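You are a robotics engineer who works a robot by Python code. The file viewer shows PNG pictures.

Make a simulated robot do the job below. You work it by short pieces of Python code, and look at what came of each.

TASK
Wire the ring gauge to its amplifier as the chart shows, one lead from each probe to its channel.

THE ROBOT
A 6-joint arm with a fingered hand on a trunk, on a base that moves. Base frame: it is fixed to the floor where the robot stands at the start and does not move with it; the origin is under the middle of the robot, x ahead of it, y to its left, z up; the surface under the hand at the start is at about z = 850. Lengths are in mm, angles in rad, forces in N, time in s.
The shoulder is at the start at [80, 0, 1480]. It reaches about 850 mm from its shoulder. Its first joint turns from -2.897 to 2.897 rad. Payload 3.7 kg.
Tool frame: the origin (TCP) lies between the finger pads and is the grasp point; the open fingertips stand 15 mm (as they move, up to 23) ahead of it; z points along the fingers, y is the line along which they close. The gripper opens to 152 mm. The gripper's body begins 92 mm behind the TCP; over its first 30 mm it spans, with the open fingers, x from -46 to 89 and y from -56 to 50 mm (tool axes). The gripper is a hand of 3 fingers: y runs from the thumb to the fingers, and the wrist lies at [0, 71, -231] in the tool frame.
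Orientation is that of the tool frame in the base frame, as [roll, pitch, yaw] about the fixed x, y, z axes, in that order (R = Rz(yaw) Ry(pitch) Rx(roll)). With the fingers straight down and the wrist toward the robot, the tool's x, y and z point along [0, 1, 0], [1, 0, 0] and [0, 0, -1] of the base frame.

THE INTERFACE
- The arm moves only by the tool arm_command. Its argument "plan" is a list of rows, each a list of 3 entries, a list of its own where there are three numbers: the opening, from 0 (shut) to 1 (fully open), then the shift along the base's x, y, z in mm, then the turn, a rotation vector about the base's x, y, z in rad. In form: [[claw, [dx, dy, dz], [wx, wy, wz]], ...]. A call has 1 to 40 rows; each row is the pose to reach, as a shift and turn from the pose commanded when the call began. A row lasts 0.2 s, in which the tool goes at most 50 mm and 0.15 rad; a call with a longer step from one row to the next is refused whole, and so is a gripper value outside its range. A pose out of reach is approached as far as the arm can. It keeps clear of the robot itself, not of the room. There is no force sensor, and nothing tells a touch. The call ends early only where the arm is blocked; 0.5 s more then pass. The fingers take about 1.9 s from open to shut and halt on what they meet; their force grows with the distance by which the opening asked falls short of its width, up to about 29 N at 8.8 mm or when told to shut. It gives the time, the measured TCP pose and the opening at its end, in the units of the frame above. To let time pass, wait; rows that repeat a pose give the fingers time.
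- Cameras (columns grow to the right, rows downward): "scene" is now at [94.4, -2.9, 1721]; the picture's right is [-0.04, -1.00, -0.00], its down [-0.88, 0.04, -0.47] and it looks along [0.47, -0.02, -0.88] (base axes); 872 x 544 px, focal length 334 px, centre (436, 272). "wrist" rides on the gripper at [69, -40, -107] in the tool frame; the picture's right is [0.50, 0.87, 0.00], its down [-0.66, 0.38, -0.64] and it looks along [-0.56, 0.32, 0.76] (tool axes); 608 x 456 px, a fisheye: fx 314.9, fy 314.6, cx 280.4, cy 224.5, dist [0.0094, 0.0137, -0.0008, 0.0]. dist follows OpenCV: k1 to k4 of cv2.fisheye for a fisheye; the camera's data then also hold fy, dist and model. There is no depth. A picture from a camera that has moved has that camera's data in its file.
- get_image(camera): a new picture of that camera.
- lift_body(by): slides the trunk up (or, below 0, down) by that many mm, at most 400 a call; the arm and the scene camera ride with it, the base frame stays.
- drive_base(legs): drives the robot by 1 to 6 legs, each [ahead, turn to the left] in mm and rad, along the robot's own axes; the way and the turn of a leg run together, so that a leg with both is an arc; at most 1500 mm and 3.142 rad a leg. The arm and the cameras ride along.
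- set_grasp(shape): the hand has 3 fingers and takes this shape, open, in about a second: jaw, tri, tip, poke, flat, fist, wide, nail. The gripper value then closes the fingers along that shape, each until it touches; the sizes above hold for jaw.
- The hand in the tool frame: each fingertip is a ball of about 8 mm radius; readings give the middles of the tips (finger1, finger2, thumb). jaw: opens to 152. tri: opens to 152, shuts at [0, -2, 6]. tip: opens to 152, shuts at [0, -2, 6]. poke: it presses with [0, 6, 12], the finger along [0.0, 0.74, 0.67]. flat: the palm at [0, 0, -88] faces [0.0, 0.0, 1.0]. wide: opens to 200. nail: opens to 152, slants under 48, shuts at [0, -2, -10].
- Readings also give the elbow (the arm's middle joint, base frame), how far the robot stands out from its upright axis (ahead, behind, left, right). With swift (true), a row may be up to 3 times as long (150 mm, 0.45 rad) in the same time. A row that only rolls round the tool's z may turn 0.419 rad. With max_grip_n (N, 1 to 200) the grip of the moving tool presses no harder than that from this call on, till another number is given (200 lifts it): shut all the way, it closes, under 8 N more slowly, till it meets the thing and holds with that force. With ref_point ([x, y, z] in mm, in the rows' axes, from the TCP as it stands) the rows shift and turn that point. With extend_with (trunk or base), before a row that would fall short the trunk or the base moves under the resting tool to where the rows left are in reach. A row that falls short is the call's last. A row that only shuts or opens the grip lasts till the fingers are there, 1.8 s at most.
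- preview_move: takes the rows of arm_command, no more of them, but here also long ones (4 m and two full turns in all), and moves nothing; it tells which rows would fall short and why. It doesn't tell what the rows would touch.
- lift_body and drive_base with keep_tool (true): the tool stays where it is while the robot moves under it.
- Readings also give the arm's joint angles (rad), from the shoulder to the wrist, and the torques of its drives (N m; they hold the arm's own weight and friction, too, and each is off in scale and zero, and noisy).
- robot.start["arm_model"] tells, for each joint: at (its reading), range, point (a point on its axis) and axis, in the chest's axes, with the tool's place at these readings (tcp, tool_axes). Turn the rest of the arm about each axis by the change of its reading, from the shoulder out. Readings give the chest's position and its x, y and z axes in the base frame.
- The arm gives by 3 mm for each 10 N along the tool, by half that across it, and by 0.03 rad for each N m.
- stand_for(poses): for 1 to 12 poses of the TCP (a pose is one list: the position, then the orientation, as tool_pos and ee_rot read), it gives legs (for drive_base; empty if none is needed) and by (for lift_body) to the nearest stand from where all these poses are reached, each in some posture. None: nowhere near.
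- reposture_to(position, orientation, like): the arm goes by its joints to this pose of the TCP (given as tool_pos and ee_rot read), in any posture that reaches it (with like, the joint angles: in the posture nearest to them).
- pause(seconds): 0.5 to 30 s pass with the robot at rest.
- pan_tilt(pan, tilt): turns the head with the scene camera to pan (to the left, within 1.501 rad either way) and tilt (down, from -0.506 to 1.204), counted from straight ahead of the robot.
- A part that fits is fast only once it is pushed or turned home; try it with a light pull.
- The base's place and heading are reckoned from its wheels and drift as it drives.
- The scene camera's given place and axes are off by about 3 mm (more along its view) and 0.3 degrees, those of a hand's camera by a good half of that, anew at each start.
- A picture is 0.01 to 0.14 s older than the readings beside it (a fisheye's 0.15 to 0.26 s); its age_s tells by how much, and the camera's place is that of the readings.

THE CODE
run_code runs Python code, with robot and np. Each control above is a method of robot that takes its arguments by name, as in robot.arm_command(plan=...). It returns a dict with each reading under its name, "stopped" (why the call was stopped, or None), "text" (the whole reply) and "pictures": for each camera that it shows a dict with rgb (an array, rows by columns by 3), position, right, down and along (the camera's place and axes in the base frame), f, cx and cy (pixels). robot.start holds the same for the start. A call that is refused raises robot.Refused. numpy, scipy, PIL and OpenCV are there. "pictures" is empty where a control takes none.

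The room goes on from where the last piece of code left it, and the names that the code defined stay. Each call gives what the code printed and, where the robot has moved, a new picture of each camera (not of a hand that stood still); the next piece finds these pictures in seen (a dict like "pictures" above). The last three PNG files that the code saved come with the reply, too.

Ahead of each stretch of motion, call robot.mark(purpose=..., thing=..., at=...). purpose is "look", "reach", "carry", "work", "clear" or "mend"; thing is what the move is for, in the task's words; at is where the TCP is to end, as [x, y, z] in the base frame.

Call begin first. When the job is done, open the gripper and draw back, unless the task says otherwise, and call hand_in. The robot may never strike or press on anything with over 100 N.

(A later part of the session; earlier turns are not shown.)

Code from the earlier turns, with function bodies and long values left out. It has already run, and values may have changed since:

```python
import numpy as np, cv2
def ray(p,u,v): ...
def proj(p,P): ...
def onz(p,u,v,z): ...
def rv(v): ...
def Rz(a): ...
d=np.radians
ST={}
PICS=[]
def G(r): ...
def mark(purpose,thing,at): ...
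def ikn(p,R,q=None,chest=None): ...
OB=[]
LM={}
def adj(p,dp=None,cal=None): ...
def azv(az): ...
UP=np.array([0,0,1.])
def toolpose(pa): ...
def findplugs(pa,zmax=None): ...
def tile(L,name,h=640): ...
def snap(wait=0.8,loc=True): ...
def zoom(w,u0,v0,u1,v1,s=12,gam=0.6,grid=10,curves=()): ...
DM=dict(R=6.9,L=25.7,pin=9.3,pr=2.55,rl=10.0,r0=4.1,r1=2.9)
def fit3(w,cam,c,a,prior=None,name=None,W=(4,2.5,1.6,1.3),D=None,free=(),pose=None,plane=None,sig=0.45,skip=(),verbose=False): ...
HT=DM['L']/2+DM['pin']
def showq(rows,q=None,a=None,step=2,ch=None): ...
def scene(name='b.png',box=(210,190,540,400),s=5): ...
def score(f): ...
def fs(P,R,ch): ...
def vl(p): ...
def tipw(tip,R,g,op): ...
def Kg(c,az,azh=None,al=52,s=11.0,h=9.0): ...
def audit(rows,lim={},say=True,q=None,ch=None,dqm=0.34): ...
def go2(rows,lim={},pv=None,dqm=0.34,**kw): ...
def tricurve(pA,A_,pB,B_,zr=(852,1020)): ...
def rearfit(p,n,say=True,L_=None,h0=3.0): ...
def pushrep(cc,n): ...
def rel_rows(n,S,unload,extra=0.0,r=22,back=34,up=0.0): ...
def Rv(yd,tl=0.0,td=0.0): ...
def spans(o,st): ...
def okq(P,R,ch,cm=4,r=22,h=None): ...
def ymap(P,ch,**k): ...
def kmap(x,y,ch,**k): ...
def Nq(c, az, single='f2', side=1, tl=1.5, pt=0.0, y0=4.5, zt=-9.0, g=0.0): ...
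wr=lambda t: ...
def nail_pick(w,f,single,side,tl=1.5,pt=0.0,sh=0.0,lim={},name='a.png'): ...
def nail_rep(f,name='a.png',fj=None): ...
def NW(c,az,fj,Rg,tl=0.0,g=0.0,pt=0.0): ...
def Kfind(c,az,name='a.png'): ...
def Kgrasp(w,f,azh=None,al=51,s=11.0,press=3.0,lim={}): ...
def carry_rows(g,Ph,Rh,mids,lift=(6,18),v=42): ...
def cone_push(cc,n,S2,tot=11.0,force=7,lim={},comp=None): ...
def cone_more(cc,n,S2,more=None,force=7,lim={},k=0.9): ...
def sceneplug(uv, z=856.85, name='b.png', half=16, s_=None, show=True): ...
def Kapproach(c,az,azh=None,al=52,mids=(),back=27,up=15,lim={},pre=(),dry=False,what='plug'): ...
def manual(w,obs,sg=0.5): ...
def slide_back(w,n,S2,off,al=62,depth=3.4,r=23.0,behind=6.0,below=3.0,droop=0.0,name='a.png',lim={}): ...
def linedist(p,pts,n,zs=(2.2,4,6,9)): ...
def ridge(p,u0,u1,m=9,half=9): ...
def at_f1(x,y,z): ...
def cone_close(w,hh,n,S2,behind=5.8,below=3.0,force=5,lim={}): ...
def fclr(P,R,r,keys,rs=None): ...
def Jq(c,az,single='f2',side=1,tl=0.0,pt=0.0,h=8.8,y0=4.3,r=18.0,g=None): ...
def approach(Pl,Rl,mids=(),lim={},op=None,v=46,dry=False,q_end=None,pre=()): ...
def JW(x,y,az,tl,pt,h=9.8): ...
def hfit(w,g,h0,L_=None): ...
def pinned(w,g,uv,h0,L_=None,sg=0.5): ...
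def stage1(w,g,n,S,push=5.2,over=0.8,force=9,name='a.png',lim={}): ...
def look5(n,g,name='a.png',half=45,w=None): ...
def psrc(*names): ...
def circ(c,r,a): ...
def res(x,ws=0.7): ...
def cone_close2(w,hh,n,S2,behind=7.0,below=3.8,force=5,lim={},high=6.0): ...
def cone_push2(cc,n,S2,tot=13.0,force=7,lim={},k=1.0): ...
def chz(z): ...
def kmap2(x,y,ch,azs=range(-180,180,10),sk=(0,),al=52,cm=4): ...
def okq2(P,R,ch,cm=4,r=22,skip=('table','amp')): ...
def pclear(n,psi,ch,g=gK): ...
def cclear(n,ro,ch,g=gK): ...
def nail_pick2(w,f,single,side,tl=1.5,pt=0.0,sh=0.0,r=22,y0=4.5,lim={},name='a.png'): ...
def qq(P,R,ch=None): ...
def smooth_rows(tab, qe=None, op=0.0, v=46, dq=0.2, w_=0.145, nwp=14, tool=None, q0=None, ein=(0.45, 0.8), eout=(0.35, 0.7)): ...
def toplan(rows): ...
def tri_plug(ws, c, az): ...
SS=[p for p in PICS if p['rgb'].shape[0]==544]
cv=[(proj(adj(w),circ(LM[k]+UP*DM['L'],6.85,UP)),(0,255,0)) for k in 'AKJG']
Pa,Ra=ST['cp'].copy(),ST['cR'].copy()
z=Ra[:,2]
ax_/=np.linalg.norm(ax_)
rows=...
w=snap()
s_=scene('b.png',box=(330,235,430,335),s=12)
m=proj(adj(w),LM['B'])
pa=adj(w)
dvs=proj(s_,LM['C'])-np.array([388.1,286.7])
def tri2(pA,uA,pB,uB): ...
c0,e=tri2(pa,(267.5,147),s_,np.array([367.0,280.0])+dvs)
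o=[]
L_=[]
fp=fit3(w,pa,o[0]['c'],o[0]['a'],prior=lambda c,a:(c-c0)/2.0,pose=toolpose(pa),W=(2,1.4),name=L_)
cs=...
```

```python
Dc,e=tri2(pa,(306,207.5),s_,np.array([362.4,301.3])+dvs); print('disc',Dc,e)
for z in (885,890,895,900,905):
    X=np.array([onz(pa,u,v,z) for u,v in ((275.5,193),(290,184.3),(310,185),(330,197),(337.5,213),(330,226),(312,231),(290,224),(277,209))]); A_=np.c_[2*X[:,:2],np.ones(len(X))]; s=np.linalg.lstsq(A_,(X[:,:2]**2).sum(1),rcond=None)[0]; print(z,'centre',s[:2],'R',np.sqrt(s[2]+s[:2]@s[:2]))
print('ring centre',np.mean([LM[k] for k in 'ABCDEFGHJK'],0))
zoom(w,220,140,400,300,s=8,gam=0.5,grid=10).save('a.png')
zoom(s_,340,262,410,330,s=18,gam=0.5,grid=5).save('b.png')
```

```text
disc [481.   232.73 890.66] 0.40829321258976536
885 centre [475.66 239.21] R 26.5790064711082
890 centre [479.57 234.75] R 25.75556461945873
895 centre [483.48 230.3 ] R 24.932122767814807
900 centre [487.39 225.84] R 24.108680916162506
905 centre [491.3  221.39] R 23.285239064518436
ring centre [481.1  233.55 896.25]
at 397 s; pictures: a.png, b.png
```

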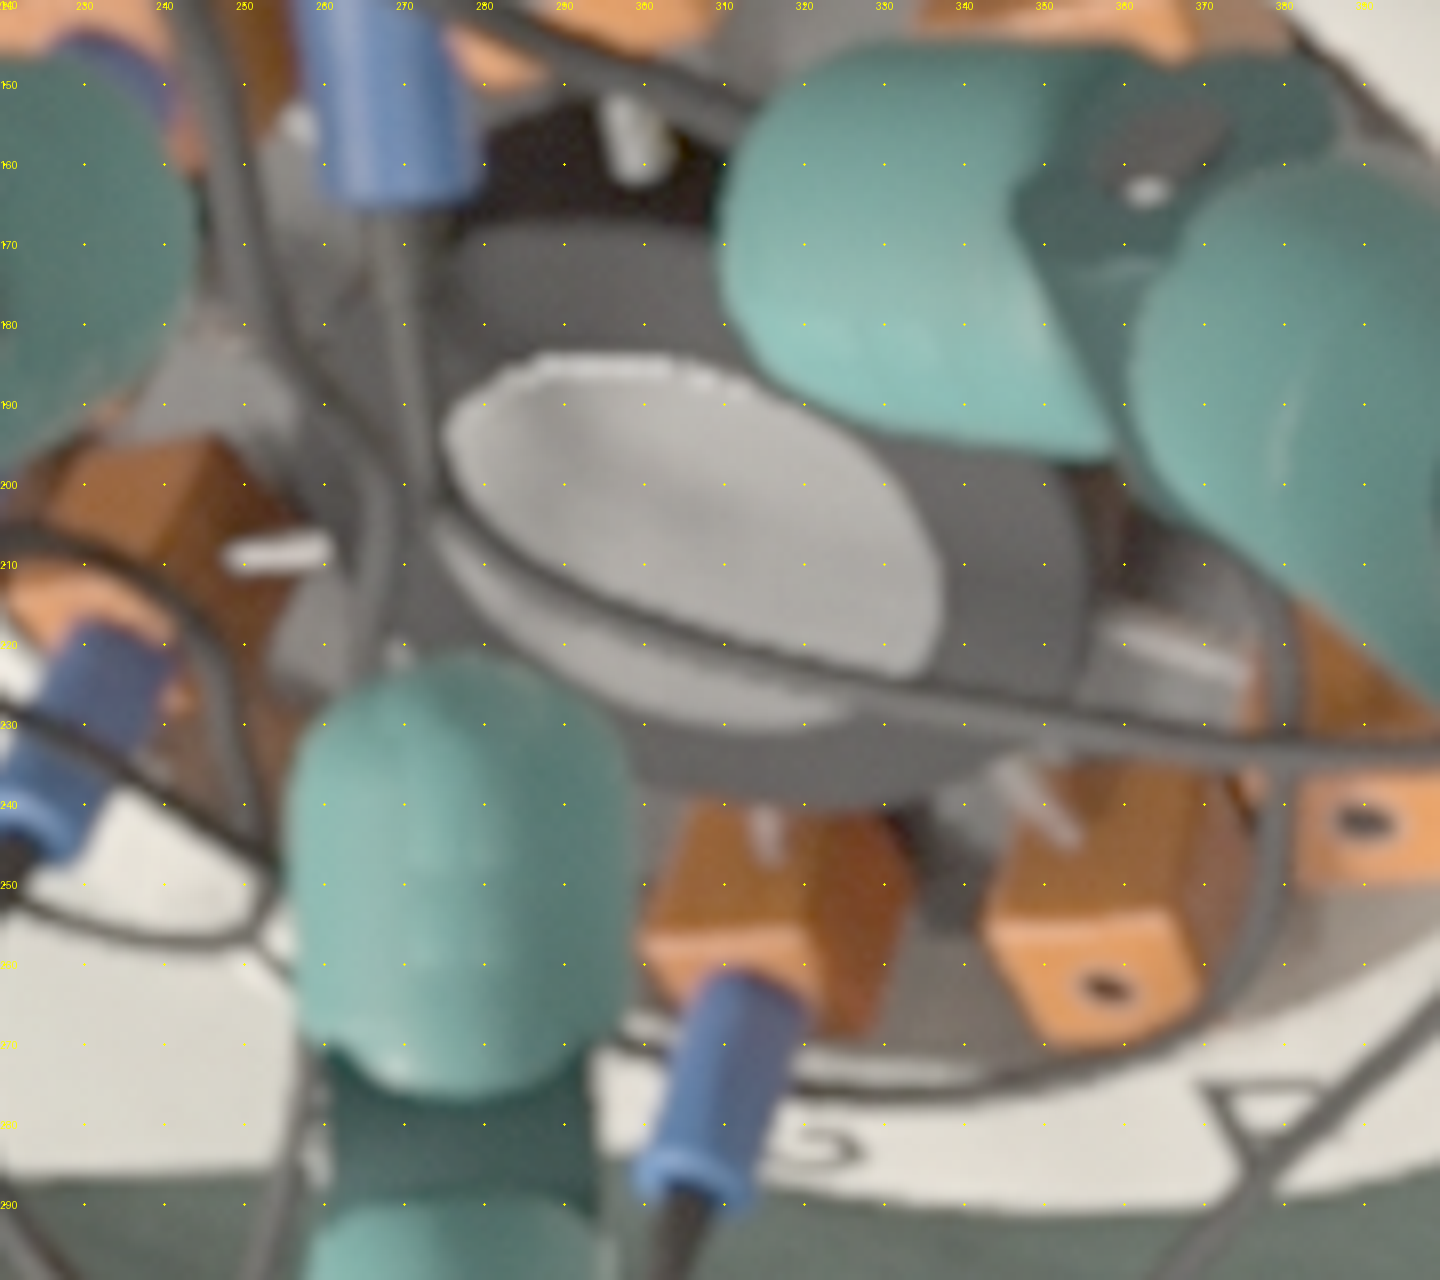

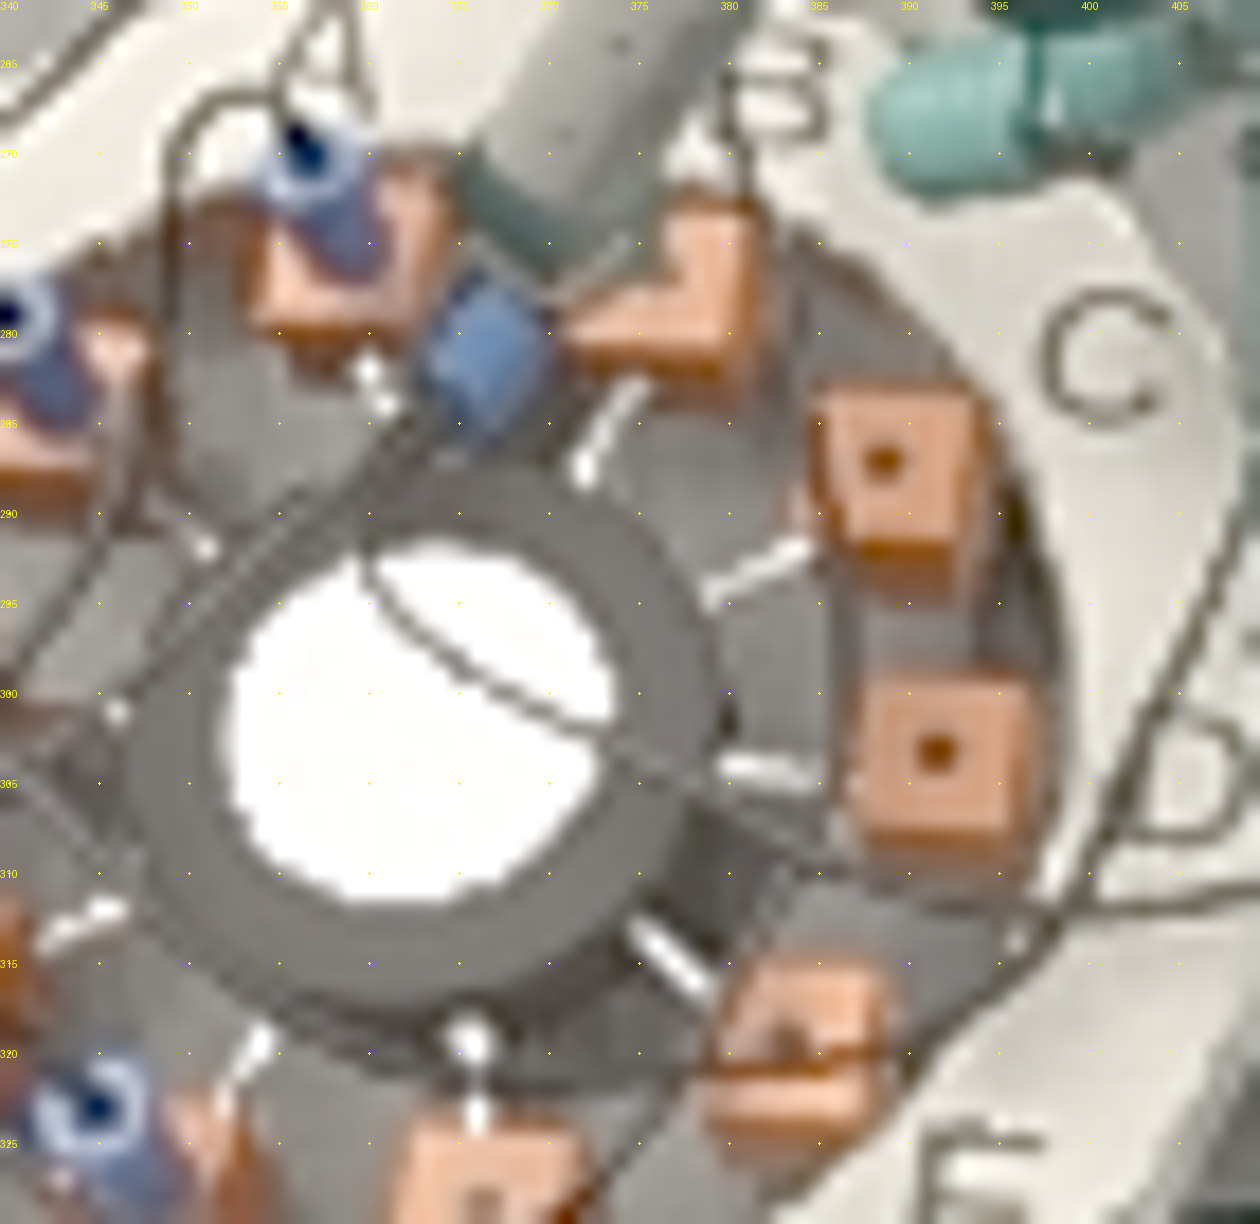

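```python
for i,p in enumerate(PICS):
    if p['rgb'].shape[0]==456 and 'tips' in p:
        t=np.array(p['tips']); r_=np.hypot(t[:,0],t[:,1]); R_=np.array(p['R'])
        if 13.3<r_[1:].mean()<17.5 and t[1,2]>0:
            print(i,p.get('id'),np.round(p['tcp']),'el %.0f'%np.degrees(np.arcsin(-R_[2,2])),'r',np.round(r_,1),'half %.2f'%(np.linalg.norm(t[1]-t[2])/2),np.round(t[:,2],1))
gc=np.array([(366,277),(362.5,283),(358.5,289),(353,295),(348,301),(341,306)])+dvs
print(np.round(tricurve(pa,[(243,140),(248,165),(254,184),(265,198),(265,215)],s_,gc,zr=(880,960)),1))
```

```text
10 W8 [565.  58. 865.] el 90 r [18.9 17.3 17.3] half 14.79 [5.6 5.6 5.6]
11 W9 [532.  48. 869.] el 90 r [14.6 16.  16. ] half 14.04 [3.8 4.8 6.6]
15 W13 [523.  62. 870.] el 37 r [10.9 13.8 15.8] half 12.82 [1.8 3.5 4.1]
16 16 [525.  60. 912.] el 37 r [ 8.  13.5 13.6] half 11.72 [2.8 5.  6.4]
17 17 [525.  60. 912.] el 37 r [ 8.  13.5 13.6] half 11.72 [2.8 5.  6.4]
18 18 [525.  60. 912.] el 37 r [ 8.  13.5 13.6] half 11.72 [2.8 5.  6.4]
20 W16 [526.  67. 868.] el 37 r [ 4.4 14.9 14.1] half 12.73 [0.6 4.2 5.4]
21 W17 [527.  67. 913.] el 37 r [ 9.  15.2 14.7] half 13.03 [2.9 4.6 4.9]
23 W18 [ 408.  332. 1015.] el 37 r [10.3 16.  13.7] half 12.74 [4.  5.4 6.9]
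24 W19 [621. 240. 958.] el 41 r [10.3 15.2 13.7] half 12.73 [4.  5.8 6.9]
25 W20 [633. 235. 955.] el 42 r [10.3 15.2 13.7] half 12.73 [4.  5.8 6.9]
26 W21 [639. 236. 956.] el 42 r [10.3 15.2 13.7] half 12.73 [4.  5.8 6.9]
27 P27 [641. 238. 956.] el 43 r [ 7.5 14.5 13.7] half 12.00 [2.6 5.  4.8]
35 W30 [629. 237. 946.] el 18 r [13.  12.9 14.6] half 11.76 [5.  5.  5.5]
38 W33 [634. 237. 939.] el 15 r [11.7 14.3 17. ] half 13.85 [3.  4.  5.2]
39 W34 [633. 236. 950.] el 27 r [ 5.5 14.3 17. ] half 13.85 [0.9 4.  5.2]
40 P40 [633. 234. 954.] el 27 r [ 3.1 13.  15.6] half 12.67 [0.  3.7 4.5]
41 P41 [635. 234. 953.] el 27 r [ 3.1 13.  14.1] half 11.86 [0.  3.7 4.6]
54 P54 [538. -72. 912.] el 37 r [ 3.2 13.8 13. ] half 11.54 [-2.3  3.9  4.5]
55 P55 [531. -50. 871.] el 36 r [ 2.8 16.8 15.7] half 14.01 [-0.9  4.5  4.9]
56 P56 [531. -50. 871.] el 36 r [ 2.8 16.8 15.7] half 14.01 [-0.9  4.5  4.9]
58 P58 [536. -52. 868.] el 37 r [ 6.  12.9 15.2] half 12.05 [0.7 2.  3.2]
59 P59 [528. -48. 898.] el 38 r [11.3 13.4 16. ] half 12.89 [4.9 3.7 4.7]
60 P60 [546. 232. 946.] el 59 r [ 9.4 12.5 16.1] half 12.38 [4.5 5.2 6.1]
64 P64 [550. 243. 914.] el 38 r [ 8.1 14.  15.5] half 12.90 [1.6 4.6 6.6]
65 P65 [550. 233. 929.] el 52 r [ 9.4 12.3 17.5] half 12.83 [3.3 4.1 7.1]
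66 P66 [545. 236. 918.] el 54 r [ 6.  12.2 17.5] half 13.00 [2.4 4.  7.1]
74 P74 [379. 418. 866.] el 90 r [11.5 10.5 18.9] half 13.00 [2.7 2.7 6.2]
75 P75 [379. 418. 866.] el 90 r [11.  11.3 18.9] half 13.18 [2.9 3.1 6.2]
77 P77 [368. 419. 885.] el 85 r [12.9 14.4 18. ] half 13.94 [3.9 3.8 5. ]
78 P78 [369. 420. 885.] el 85 r [14.4 14.4 18. ] half 13.94 [4.  3.8 5. ]
92 P92 [484.  15. 868.] el 38 r [12.7 14.7 14.8] half 12.79 [3.6 3.4 3.7]
93 P93 [623. 199. 952.] el 32 r [ 5.6 14.6 13.6] half 12.34 [1.3 4.8 4.9]
94 P94 [636. 200. 955.] el 34 r [ 3.9 13.8 13.6] half 11.95 [0.  5.1 4.9]
96 P96 [640. 205. 947.] el 24 r [10.6 14.7 14. ] half 12.30 [3.2 5.  4.9]
112 P112 [425. 427. 869.] el 39 r [ 7.4 14.9 14.3] half 12.51 [1.5 4.3 4.2]
114 P114 [531. 272. 929.] el 52 r [ 9.5 15.5 14.9] half 12.94 [2.6 5.3 4.9]
115 P115 [529. 271. 918.] el 50 r [ 6.9 13.4 14.8] half 12.22 [3.  5.1 6.1]
122 P122 [533. 328. 912.] el 38 r [11.5 15.8 16.2] half 14.03 [2.6 3.4 5. ]
123 P123 [528. 270. 928.] el 51 r [ 8.2 15.5 16.2] half 13.56 [2.1 5.3 5. ]
124 P124 [528. 274. 914.] el 52 r [ 6.5 15.5 15.2] half 12.98 [2.6 5.3 5.6]
138 P138 [422. 518. 867.] el 39 r [ 9.7 15.4 15.9] half 13.71 [2.3 4.6 3.3]
139 P139 [623. 168. 951.] el 34 r [ 7.2 14.2 14.2] half 12.01 [1.8 6.2 5.8]
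140 P140 [641. 168. 957.] el 40 r [ 6.6 14.2 14.2] half 12.11 [2.4 5.  5.8]
147 P147 [452. 518. 867.] el 39 r [ 9.5 16.1 14.6] half 13.05 [1.8 3.6 3.7]
148 P148 [419. 254. 931.] el 51 r [12.  14.6 14.5] half 12.55 [3.4 4.9 5.2]
149 P149 [421. 253. 918.] el 53 r [ 8.7 15.3 14. ] half 12.63 [3.6 4.7 4.8]
150 P150 [422. 254. 916.] el 53 r [ 1.9 14.1 14. ] half 12.03 [0.3 5.3 4.8]
151 P151 [421. 252. 912.] el 52 r [ 2.2 14.3 13. ] half 11.57 [-0.7  3.6  3.2]
162 P162 [377. 574. 865.] el 82 r [17.3 15.7 18.4] half 14.54 [5.  4.1 4.8]
165 P165 [353. 515. 868.] el 39 r [ 8.1 14.7 15.5] half 13.10 [1.1 3.7 4.2]
166 P166 [619. 110. 954.] el 40 r [ 7.  13.6 13.9] half 12.11 [2.1 5.9 6.4]
167 P167 [636. 105. 958.] el 45 r [ 8.7 14.  14.1] half 12.08 [2.7 4.5 4.5]
172 P172 [390. 429. 868.] el 42 r [ 9.9 15.1 14.8] half 12.83 [1.9 3.9 3.7]
173 P173 [494. 293. 934.] el 48 r [10.2 15.3 14.7] half 12.79 [3.7 5.2 5.2]
174 P174 [497. 290. 919.] el 49 r [ 3.6 14.2 13.7] half 12.19 [0.9 5.2 4.6]
196 P196 [ 759.  149. 1028.] el 40 r [ 7.6 14.2 14.9] half 12.67 [1.7 4.  4.5]
197 P197 [540. 191. 933.] el 50 r [10.7 15.1 14.9] half 13.08 [4.  5.5 6.1]
[[552.5 233.9 893.5   4.1]
 [542.1 228.8 911.    3.4]
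 [533.8 225.  922.    2.4]
 [525.7 219.3 928.5   0. ]
 [477.7 284.6 880.5   0. ]]
at 397 s; pictures: none, as the robot has not moved
```

```python
def Cq(c,az,single='f1',side=-1,tl=0.0,below=2.2,r=17):
    P,R,_=Nq(np.asarray(c,float)-UP*below,az,single,side,tl,0.0,y0=2.2,zt=4.0); return P,R,G(r)
cp_=np.array([485.5,228.5,908.]); Pq,Rq,_=Cq(cp_,42); print(fs(Pq,Rq,ST['chest']))
mark('mend','cord of the plug that slipped',Pq)
rows=approach(Pq+UP*30,Rq,mids=[(0.5,(520,200,965),G(20))],op=G(17),dry=True); go2(rows,max_grip_n=12)
w2=snap(); print([o[1] for o in OB if o[0] is w2])
cord=np.array([(521,231,902),(510,234,908),(501.8,234.1,910),(488.5,231.7,908),(478.9,220.3,908),(470.3,204.1,909.5),(458.9,186.3,909)])
zoom(w2,200,80,380,260,s=7,gam=0.5,curves=[(proj(adj(w2),cord),(0,255,0))]).save('a.png')
```

```text
[-0.27  0.13  1.92  0.58 -1.63  2.29] (1, 'ring', 22)
0 [541. 183. 963.] [-0.    0.16  1.99  0.58 -1.42  2.91] z [ 0.   0.3 -0.9] 
2 [530. 192. 967.] [-0.06  0.17  2.03  0.58 -1.5   2.76] z [ 0.   0.2 -1. ] 
4 [514. 205. 962.] [-0.14  0.17  2.05  0.58 -1.59  2.59] z [ 0.   0.1 -1. ] 
6 [495. 221. 949.] [-0.23  0.17  2.02  0.58 -1.68  2.43] z [ 0.  0. -1.] 
8 [484. 230. 940.] [-0.27  0.17  2.    0.58 -1.72  2.36] z [-0. -0. -1.] 
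rows 9 q end [-0.27  0.17  2.    0.58 -1.72  2.36] q5 -1.72..-1.42 q6 2.36..2.91 elbow 0.54 {}
rows 9 q end [-0.27  0.17  2.    0.58 -1.72  2.36] q5 -1.72..-1.42 q6 2.36..2.91 elbow 0.54 {}
[]
at 399 s; pictures: scene, wrist, a.png
```

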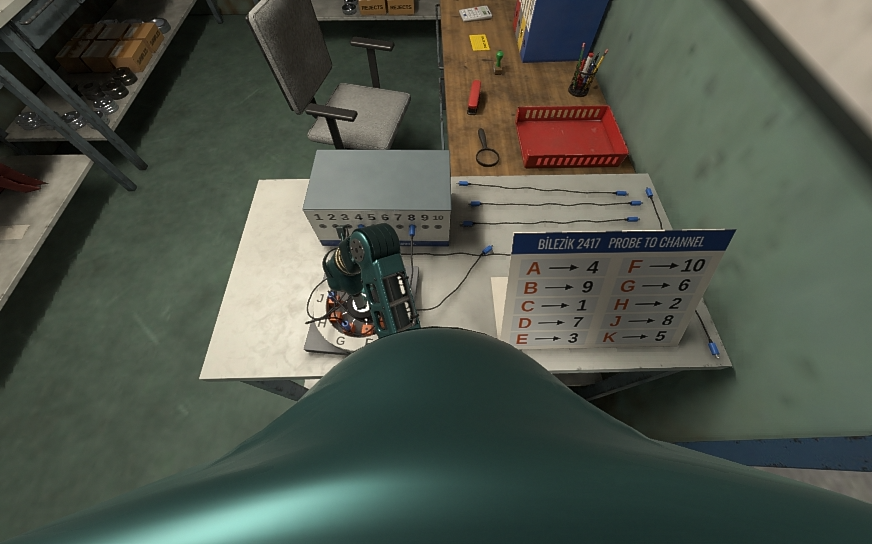

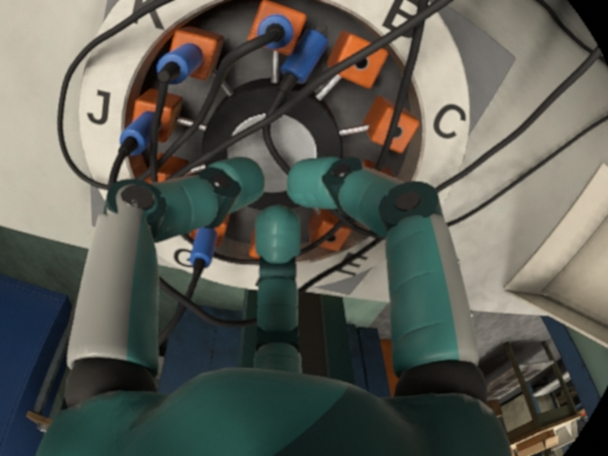

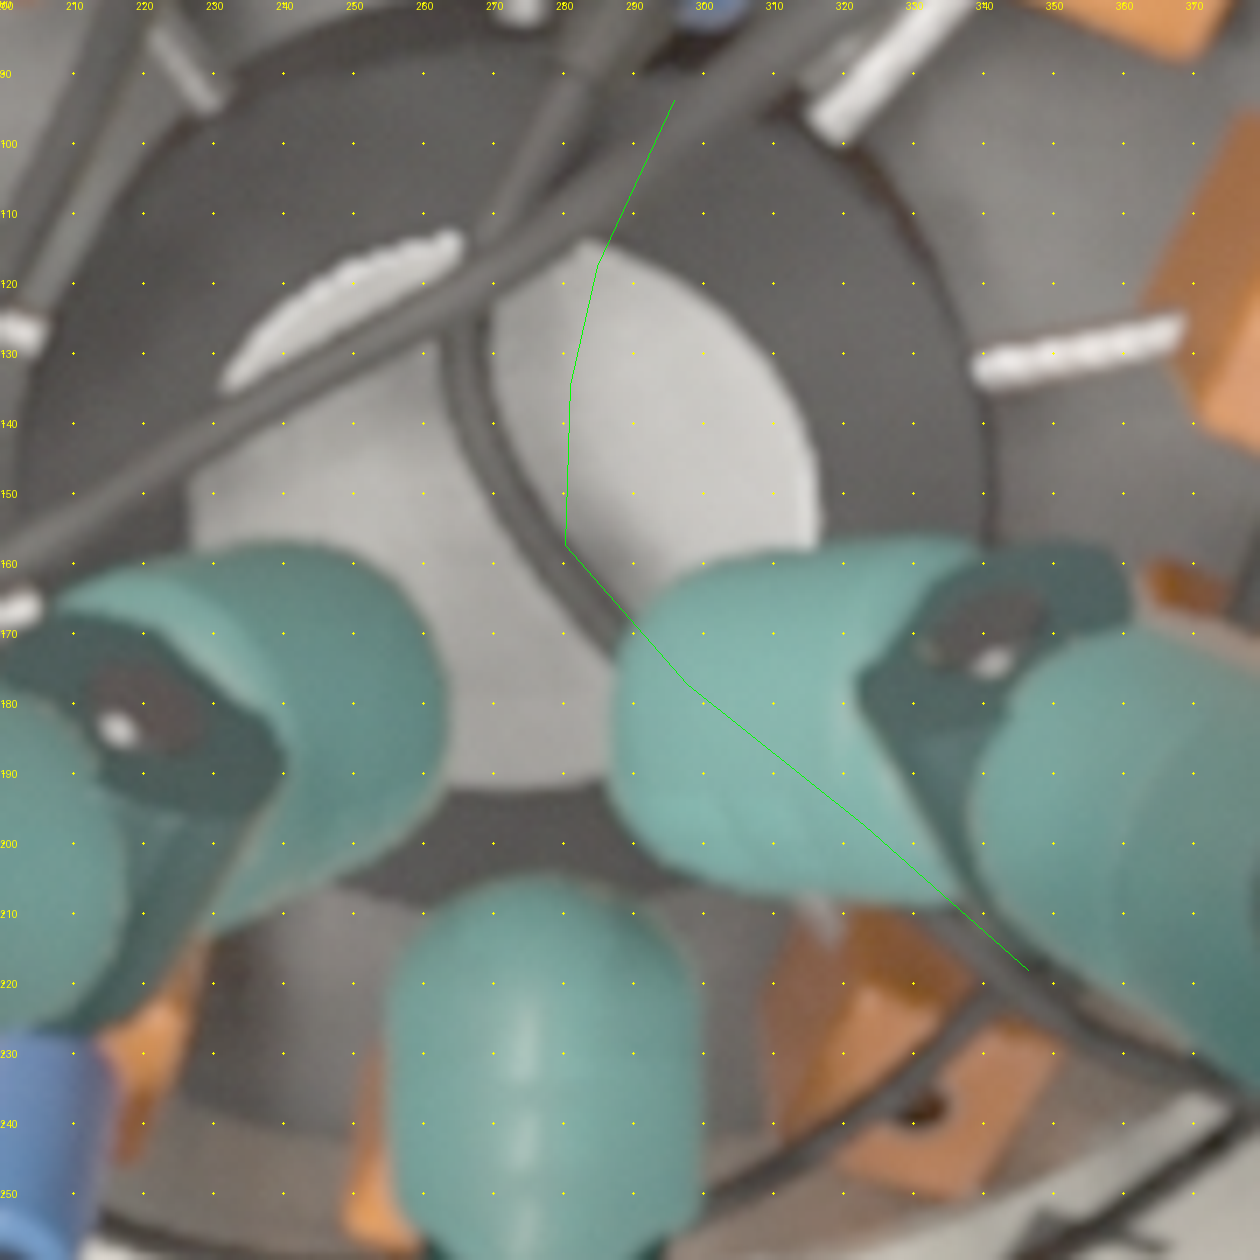

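```python
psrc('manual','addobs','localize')
print([(k,np.round(proj(adj(w2),LM[k]),1)) for k in 'BCE'])
tile([zoom(w2,u-15,v-15,u+15,v+15,s=14,gam=0.6,grid=5) for u,v in ((362,66),(396,133),(331,238))],'a.png',h=420)
```

```text
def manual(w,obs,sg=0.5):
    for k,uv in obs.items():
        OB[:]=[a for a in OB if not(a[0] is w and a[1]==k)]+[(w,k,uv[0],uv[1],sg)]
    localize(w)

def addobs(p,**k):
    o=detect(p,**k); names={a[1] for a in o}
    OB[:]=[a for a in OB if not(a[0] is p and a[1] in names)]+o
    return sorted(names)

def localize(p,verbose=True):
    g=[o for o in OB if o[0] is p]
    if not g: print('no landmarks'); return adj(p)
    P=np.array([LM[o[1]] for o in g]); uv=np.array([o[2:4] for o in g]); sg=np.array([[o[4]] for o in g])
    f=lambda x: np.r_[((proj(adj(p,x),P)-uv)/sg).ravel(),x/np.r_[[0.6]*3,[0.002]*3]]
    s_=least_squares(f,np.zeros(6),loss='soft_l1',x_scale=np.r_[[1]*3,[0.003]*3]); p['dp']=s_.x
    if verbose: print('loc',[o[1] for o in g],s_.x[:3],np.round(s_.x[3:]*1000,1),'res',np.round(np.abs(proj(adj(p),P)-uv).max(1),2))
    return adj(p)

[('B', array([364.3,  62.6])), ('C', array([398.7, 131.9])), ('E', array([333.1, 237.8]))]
at 399 s; pictures: a.png
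```

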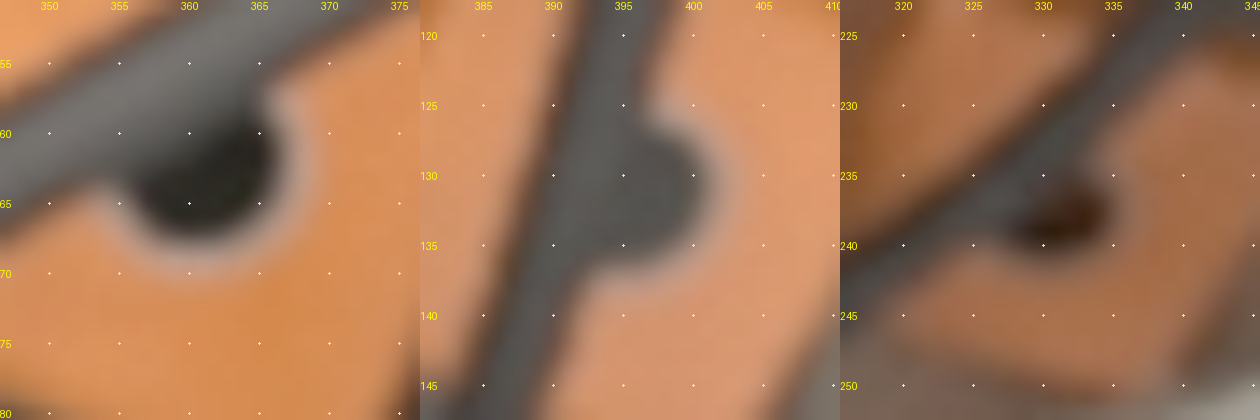

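```python
manual(w2,{'B':(360.7,61.8),'C':(396.2,131.3),'E':(330.5,237.6)}); p2=adj(w2)
A2=[(283,90),(274,105),(267.5,118),(266,130),(268,142),(273.5,152),(280,162),(287,171),(340,214),(360,229)]
B1=[(268.5,168),(269.5,178),(270.5,190),(272,199),(278,207),(286,212.5),(296,217),(315,223),(340,228),(370,232.5),(400,234.5)]
T1=tricurve(p2,A2,pa,B1,zr=(880,950)); print(np.round(T1,1))
print(np.round(tricurve(p2,A2[3:],s_,cs,zr=(880,950)),1))
GA=[(400,30),(350,59),(310,90),(290,106),(265,120),(235,138),(205,157)]
GB=[(215,85),(226,108),(236,126),(244,143),(248,165),(253,182),(260,192),(266,200),(266,212),(263,226)]
print(np.round(tricurve(p2,GA,pa,GB,zr=(880,960)),1)); print(np.round(tricurve(p2,GA,s_,np.r_[np.array([(383,246),(377,259),(371,268)])+dvs,gc],zr=(880,960)),1))
print(ST['cp']-toolpose(p2)[0],p2['position'],pa['position'])
```

```text
loc ['B', 'C', 'E'] [ 0.06 -1.5  -0.05] [-0.9 -0.3  0.3] res [0.33 0.25 0.14]
[[520.2 235.4 896.5   0. ]
 [513.  238.3 901.    0.1]
 [506.9 240.2 904.5   0.2]
 [500.9 239.8 905.5   0.1]
 [494.9 237.6 906.    0.1]
 [490.2 233.9 906.5   0. ]
 [485.2 229.5 906.5   0.1]
 [480.7 224.8 906.5   0.1]
 [461.2 189.4 909.    0.1]
 [451.4 172.6 907.    0. ]]
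[[499.3 239.6 901.5   0.5]
 [496.1 237.7 908.5   0.4]
 [494.9 234.6 916.    0. ]
 [494.7 231.4 924.5   0. ]
 [482.1 225.2 909.    0. ]
 [460.8 189.2 908.5   0. ]
 [450.3 171.8 905.5   0. ]]
[[563.9 200.8 930.5   0. ]
 [546.8 214.9 926.5   0.3]
 [529.3 226.1 921.5   0.2]
 [519.  232.1 916.5   0.1]
 [508.5 241.4 912.    0. ]
 [496.5 253.8 911.5   0.1]
 [480.2 268.4 905.5   6.5]]
[[564.  199.9 928.    0. ]
 [546.  213.4 920.    0. ]
 [527.4 225.  914.    0. ]
 [517.4 231.6 911.5   0. ]
 [506.  241.2 905.5   0. ]
 [492.3 254.4 902.5   0. ]
 [477.1 269.3 900.    0.1]]
[2.09 0.32 0.13] [ 560.86  244.78 1050.09] [ 601.89   95.39 1046.39]
at 399 s; pictures: none, as the robot has not moved
```

```python
off=ST['cp']-toolpose(p2)[0]; cp_=np.array([482.5,226.6,906.5]); Pq,Rq,_=Cq(cp_,45,below=2.0); Pq=Pq+off
go2([(Pq+UP*18,Rq,G(17)),(Pq+UP*5,Rq,G(16.5)),(Pq,Rq,G(16)),(Pq,Rq,0.0)],{'ring':-3},max_grip_n=7)
w=snap(); print(w['tips']); zoom(w,200,80,380,260,s=6,gam=0.5).save('a.png')
```

```text
rows 4 q end [-0.26  0.14  1.91  0.6  -1.65  2.25] q5 -1.71..-1.65 q6 2.25..2.28 elbow 0.53 {'gauge': (24, 22, 2), 'ring': (0, 22, 2), 'plugs': (17, 24, 2)}
[[ 9.2  5.   8.1]
 [-9.   5.1  8.2]
 [-0.5 -9.2  8.2]]
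at 402 s; pictures: scene, wrist, a.png
```

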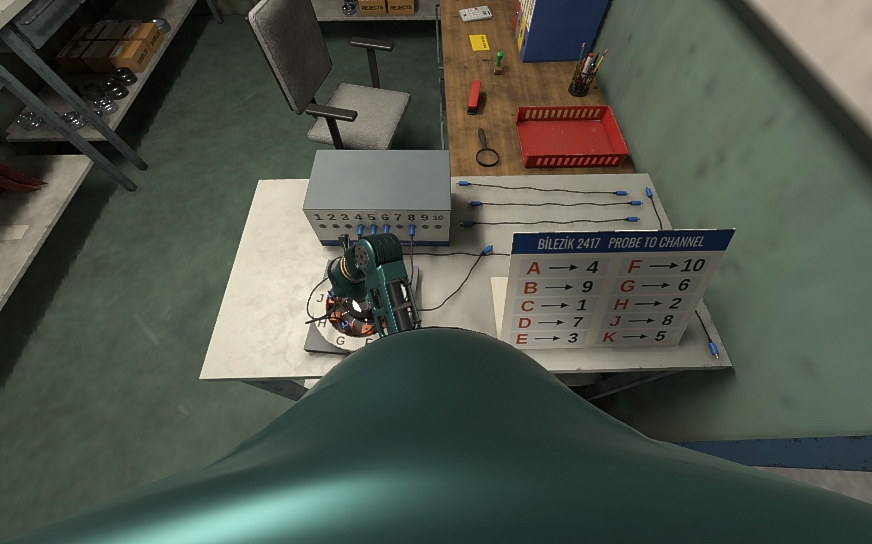

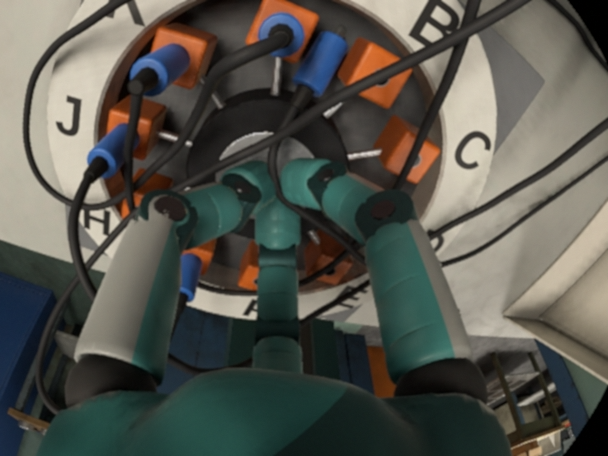

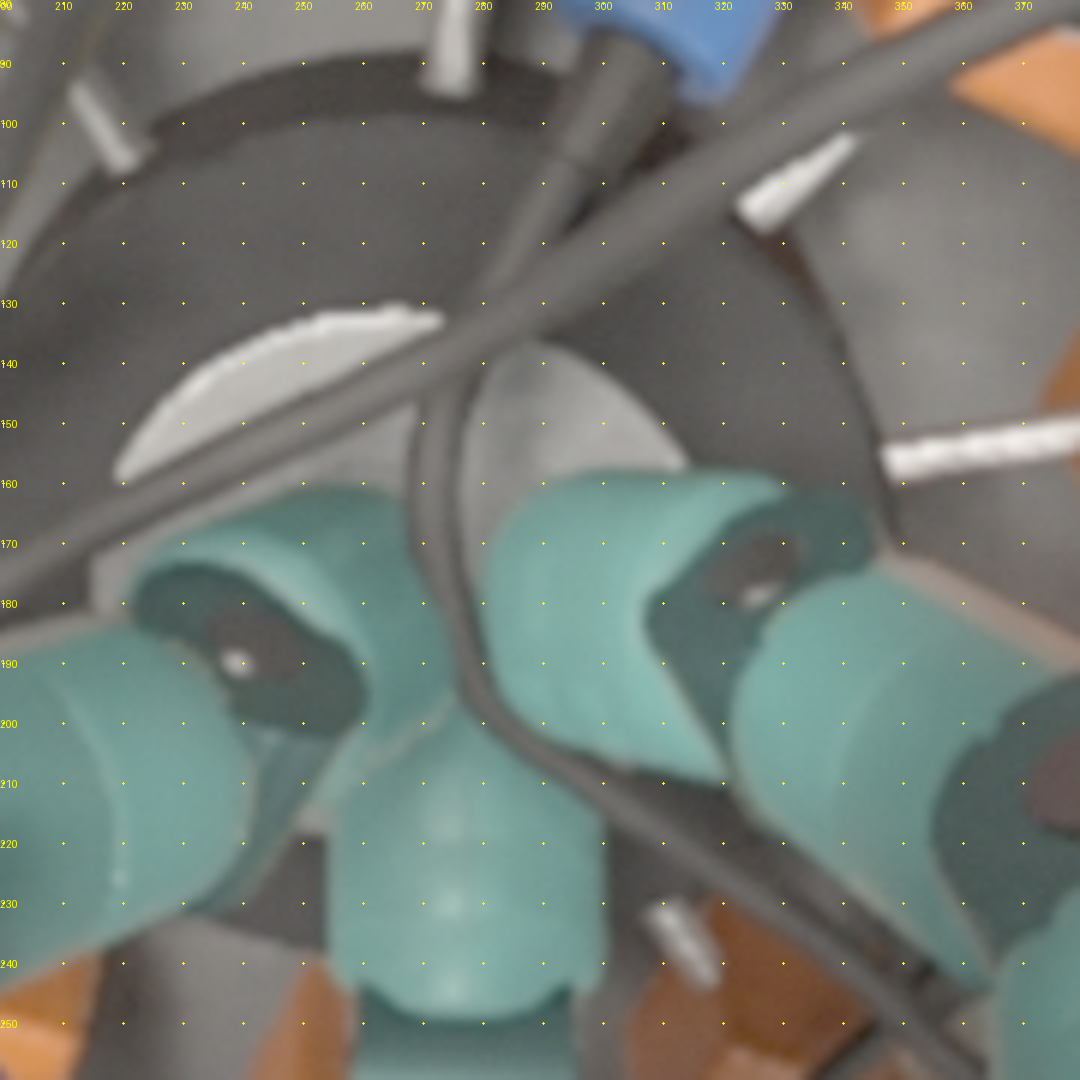

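```python
Pa,Ra=ST['cp'].copy(),ST['cR'].copy()
go2([(Pa+np.array(x,float),Ra,0.0) for x in ((-4,-3,3),(-12,-11,10),(-20,-22,20),(-24,-32,34),(-24,-38,52),(-22,-40,66))],{'ring':-3},max_grip_n=10)
w=snap(); print(w['tips']); s_=scene('b.png',box=(320,215,500,345),s=7)
```

```text
rows 6 q end [-0.15  0.15  2.17  0.69 -1.92  2.34] q5 -1.92..-1.66 q6 2.25..2.34 elbow 0.48 {'gauge': (27, 22, 0), 'ring': (3, 22, 0), 'plugs': (21, 24, 0)}
[[ 7.1  4.1  6.7]
 [-5.   3.1  5.9]
 [ 0.6 -5.2  7.3]]
at 404 s; pictures: scene, wrist, b.png
```

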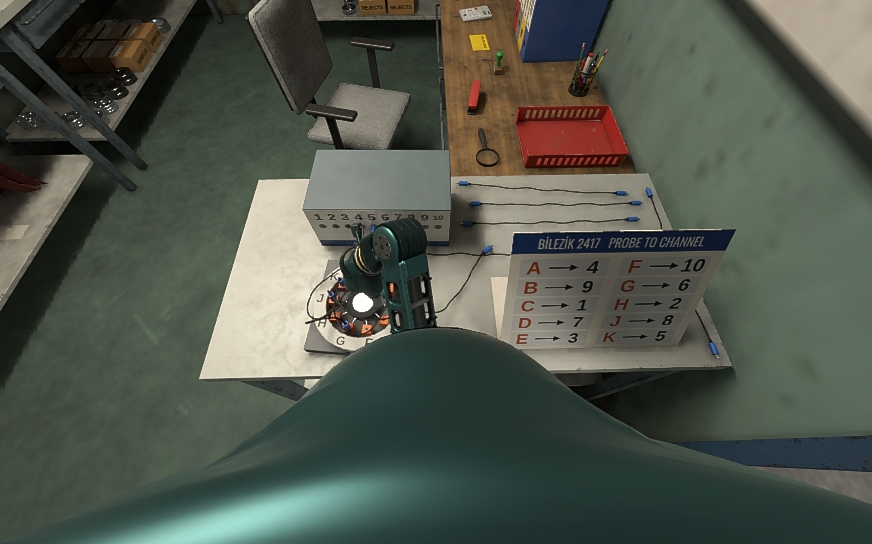

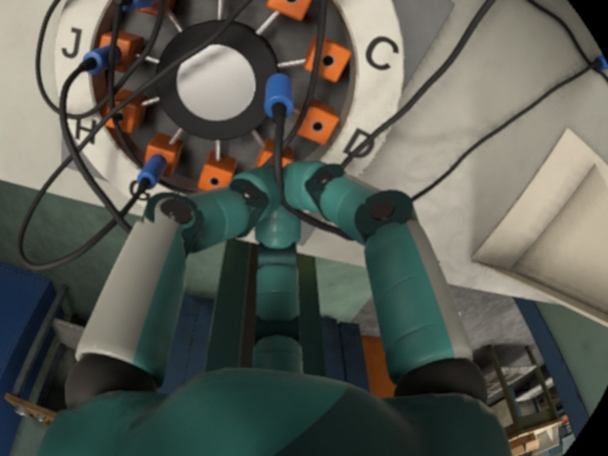

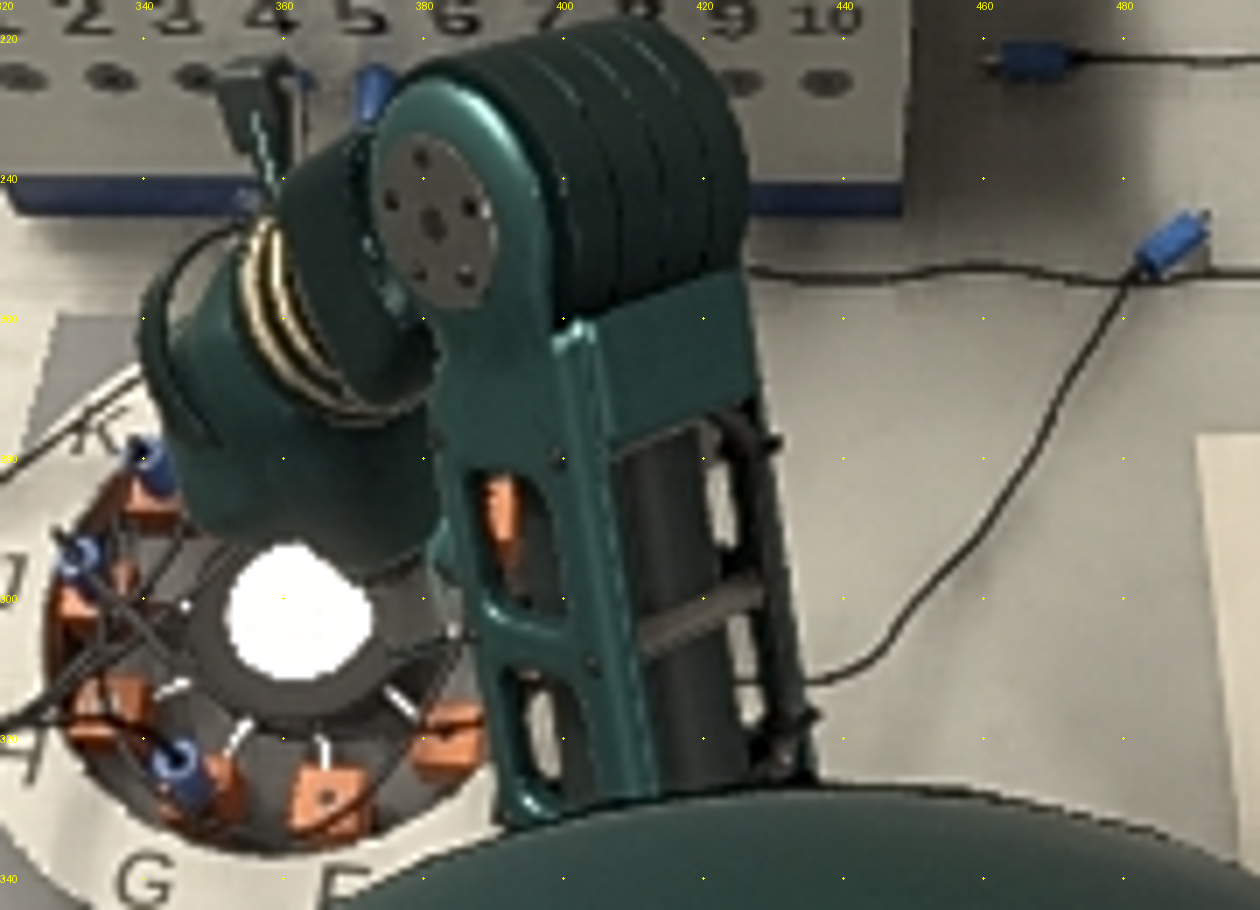

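```python
def hangfit(w,uv,dists=(140,155,170,185),azs=(0,),els=(-30,-50,-70),name='a.png'):
    pa=adj(w); r=ray(pa,*uv); o=[]
    for ds_ in dists:
        for az in azs:
            for el in els:
                a0=azv(d(az))*np.cos(d(el))+UP*np.sin(d(el)); c0=np.asarray(pa['position'])+r*ds_
                o.append(fit3(w,pa,c0,a0,prior=lambda c,a:np.r_[(c-c0)/15.0,(a-a0)/0.4],pose=toolpose(pa),W=(5,3,1.8)))
    o.sort(key=score,reverse=True)
    for x in o[:3]: print(round(score(x),1),x['c'],'az %.0f el %.0f'%(np.degrees(np.arctan2(x['a'][1],x['a'][0])),np.degrees(np.arcsin(x['a'][2]))),x['rms'])
    L_=[]; c0=o[0]['c']; fp=fit3(w,pa,c0,o[0]['a'],prior=lambda c,a:(c-c0)/10.0,pose=toolpose(pa),W=(2,1.4),name=L_); tile(L_,name,h=450); return fp
fp=hangfit(w,(279,95),azs=(-10,10,30)); tp,tR=toolpose(adj(w)); print(tp,fp['c']-tp,'tip',fp['c']+fp['a']*HT-tp,[o[1] for o in OB if o[0] is w])
zoom(w,220,60,380,260,s=5,gam=0.5).save('b.png')
```

```text
60.9 [491.71 195.38 923.85] az 17 el -78 0.36
60.8 [491.62 195.36 923.5 ] az 17 el -78 0.37
60.5 [491.65 195.37 923.61] az 17 el -78 0.42
[459.15 186.83 975.19] [ 32.56   8.55 -51.38] tip [ 36.86   9.85 -73.32] ['D', 'F']
at 404 s; pictures: a.png, b.png
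```

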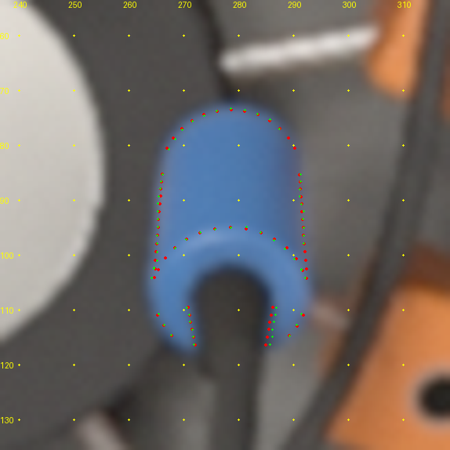

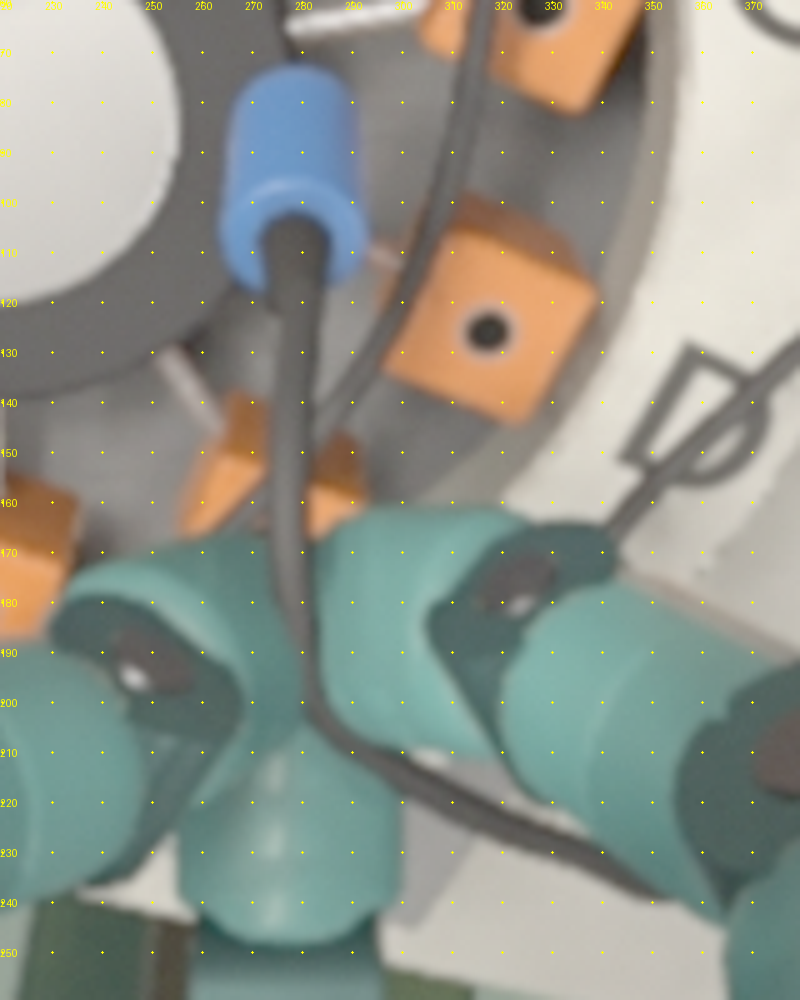

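```python
Pa,Ra=ST['cp'].copy(),ST['cR'].copy(); Pe=np.array([757,100,1098.]); print(fs(Pe,Ra,ST['chest']),fs(Pe,Rz(0.15)@Ra,ST['chest']))
Re=Rz(0.1)@Ra; qe=ikn(Pe,Re,qq(Pe,Re)[0]); print(qe)
tab=[(0.2,(478,172,1015),0.62,-1.95,2.42),(0.45,(560,145,1085),0.55,-1.95,2.5),(0.72,(665,118,1112),0.5,-1.9,2.5)]
rows=smooth_rows(tab,qe,v=40,nwp=10); showq(rows,step=1); audit(rows)
```

```text
[ 0.06  1.22  0.59  0.69 -1.65  1.86] (73, 'amp', 22) --
[ 0.06  1.3   0.41  0.7  -1.63  1.72]
0 [465. 182. 990.] [-0.15  0.16  2.24  0.66 -1.94  2.38] z [ 0. -0. -1.] 
1 [ 479.  172. 1016.] [-0.13  0.19  2.32  0.62 -1.95  2.42] z [ 0.1 -0.  -1. ] 
2 [ 504.  161. 1045.] [-0.1   0.26  2.35  0.59 -1.95  2.46] z [ 0.2 -0.  -1. ] 
3 [ 534.  153. 1069.] [-0.08  0.35  2.31  0.57 -1.95  2.49] z [ 0.2 -0.  -1. ] 
4 [ 567.  143. 1088.] [-0.06  0.45  2.21  0.55 -1.95  2.5 ] z [ 0.2 -0.  -1. ] 
5 [ 603.  133. 1101.] [-0.05  0.57  2.05  0.52 -1.94  2.5 ] z [ 0.2 -0.1 -1. ] 
6 [ 636.  125. 1109.] [-0.03  0.69  1.86  0.51 -1.92  2.5 ] z [ 0.1 -0.1 -1. ] 
7 [ 659.  119. 1112.] [-0.02  0.79  1.66  0.5  -1.9   2.5 ] z [ 0.  -0.1 -1. ] 
8 [ 677.  116. 1112.] [-0.01  0.88  1.46  0.51 -1.89  2.48] z [-0.  -0.1 -1. ] 
9 [ 695.  111. 1111.] [-0.    0.95  1.29  0.52 -1.85  2.4 ] z [-0.1 -0.1 -1. ] 
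10 [ 710.  108. 1110.] [ 0.01  0.92  1.33  0.55 -1.81  2.28] z [ 0.1 -0.1 -1. ] 
11 [ 723.  106. 1108.] [ 0.02  0.89  1.38  0.58 -1.77  2.16] z [ 0.2 -0.1 -1. ] 
12 [ 735.  104. 1105.] [ 0.03  0.85  1.42  0.62 -1.73  2.02] z [ 0.3 -0.1 -1. ] 
13 [ 747.  102. 1102.] [ 0.05  0.81  1.45  0.65 -1.68  1.88] z [ 0.4 -0.1 -0.9] 
14 [ 754.  100. 1099.] [ 0.06  0.78  1.47  0.68 -1.65  1.78] z [ 0.5 -0.1 -0.9] 
15 [ 757.  100. 1098.] [ 0.06  0.76  1.48  0.7  -1.63  1.72] z [ 0.5 -0.  -0.9] 
rows 16 q end [ 0.06  0.76  1.48  0.7  -1.63  1.72] q5 -1.95..-1.63 q6 1.72..2.50 elbow 0.54 {}
at 404 s; pictures: none, as the robot has not moved
```

```python
tab=[(0.2,(478,172,1015),0.62,-1.95,2.40),(0.45,(560,145,1085),0.58,-1.95,2.40),(0.72,(665,118,1110),0.56,-1.85,2.33),(1.0,(750,102,1096),0.56,-1.62,2.25)]
rows=smooth_rows(tab,None,v=38,nwp=10); showq(rows,step=2); audit(rows)
mark('mend','plug to the amplifier top for regripping',rows[-1][0]); go2(rows,max_grip_n=10)
w=snap(wait=1.2); s_=scene('b.png',box=(280,130,560,330),s=5); print([(np.round(x[2]),x[1]) for x in findplugs(adj(w))])
```

```text
0 [465. 182. 989.] [-0.15  0.16  2.24  0.66 -1.94  2.38] z [ 0. -0. -1.] 
2 [ 500.  163. 1041.] [-0.11  0.23  2.36  0.6  -1.95  2.4 ] z [ 0.2 -0.  -1. ] 
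4 [ 557.  146. 1084.] [-0.07  0.4   2.27  0.58 -1.95  2.4 ] z [ 0.3 -0.1 -1. ] 
6 [ 625.  127. 1105.] [-0.03  0.59  2.    0.56 -1.9   2.36] z [ 0.3 -0.1 -1. ] 
8 [ 690.  113. 1109.] [ 0.01  0.77  1.63  0.56 -1.8   2.31] z [ 0.2 -0.1 -1. ] 
10 [ 736.  104. 1102.] [ 0.03  0.94  1.24  0.56 -1.68  2.27] z [ 0.1 -0.  -1. ] 
12 [ 749.  102. 1097.] [ 0.03  1.02  1.04  0.56 -1.62  2.25] z [ 0. -0. -1.] 
rows 13 q end [ 0.03  1.02  1.04  0.56 -1.62  2.25] q5 -1.95..-1.62 q6 2.25..2.40 elbow 0.54 {}
rows 13 q end [ 0.03  1.02  1.04  0.56 -1.62  2.25] q5 -1.95..-1.62 q6 2.25..2.40 elbow 0.54 {}
[(array([432.,  46.]), np.int32(159)), (array([279.,  95.]), np.int32(746)), (array([423., 167.]), np.int32(149)), (array([529., 177.]), np.int32(78)), (array([192., 312.]), np.int32(71)), (array([ 44., 396.]), np.int32(3866))]
at 407 s; pictures: scene, wrist, b.png
```

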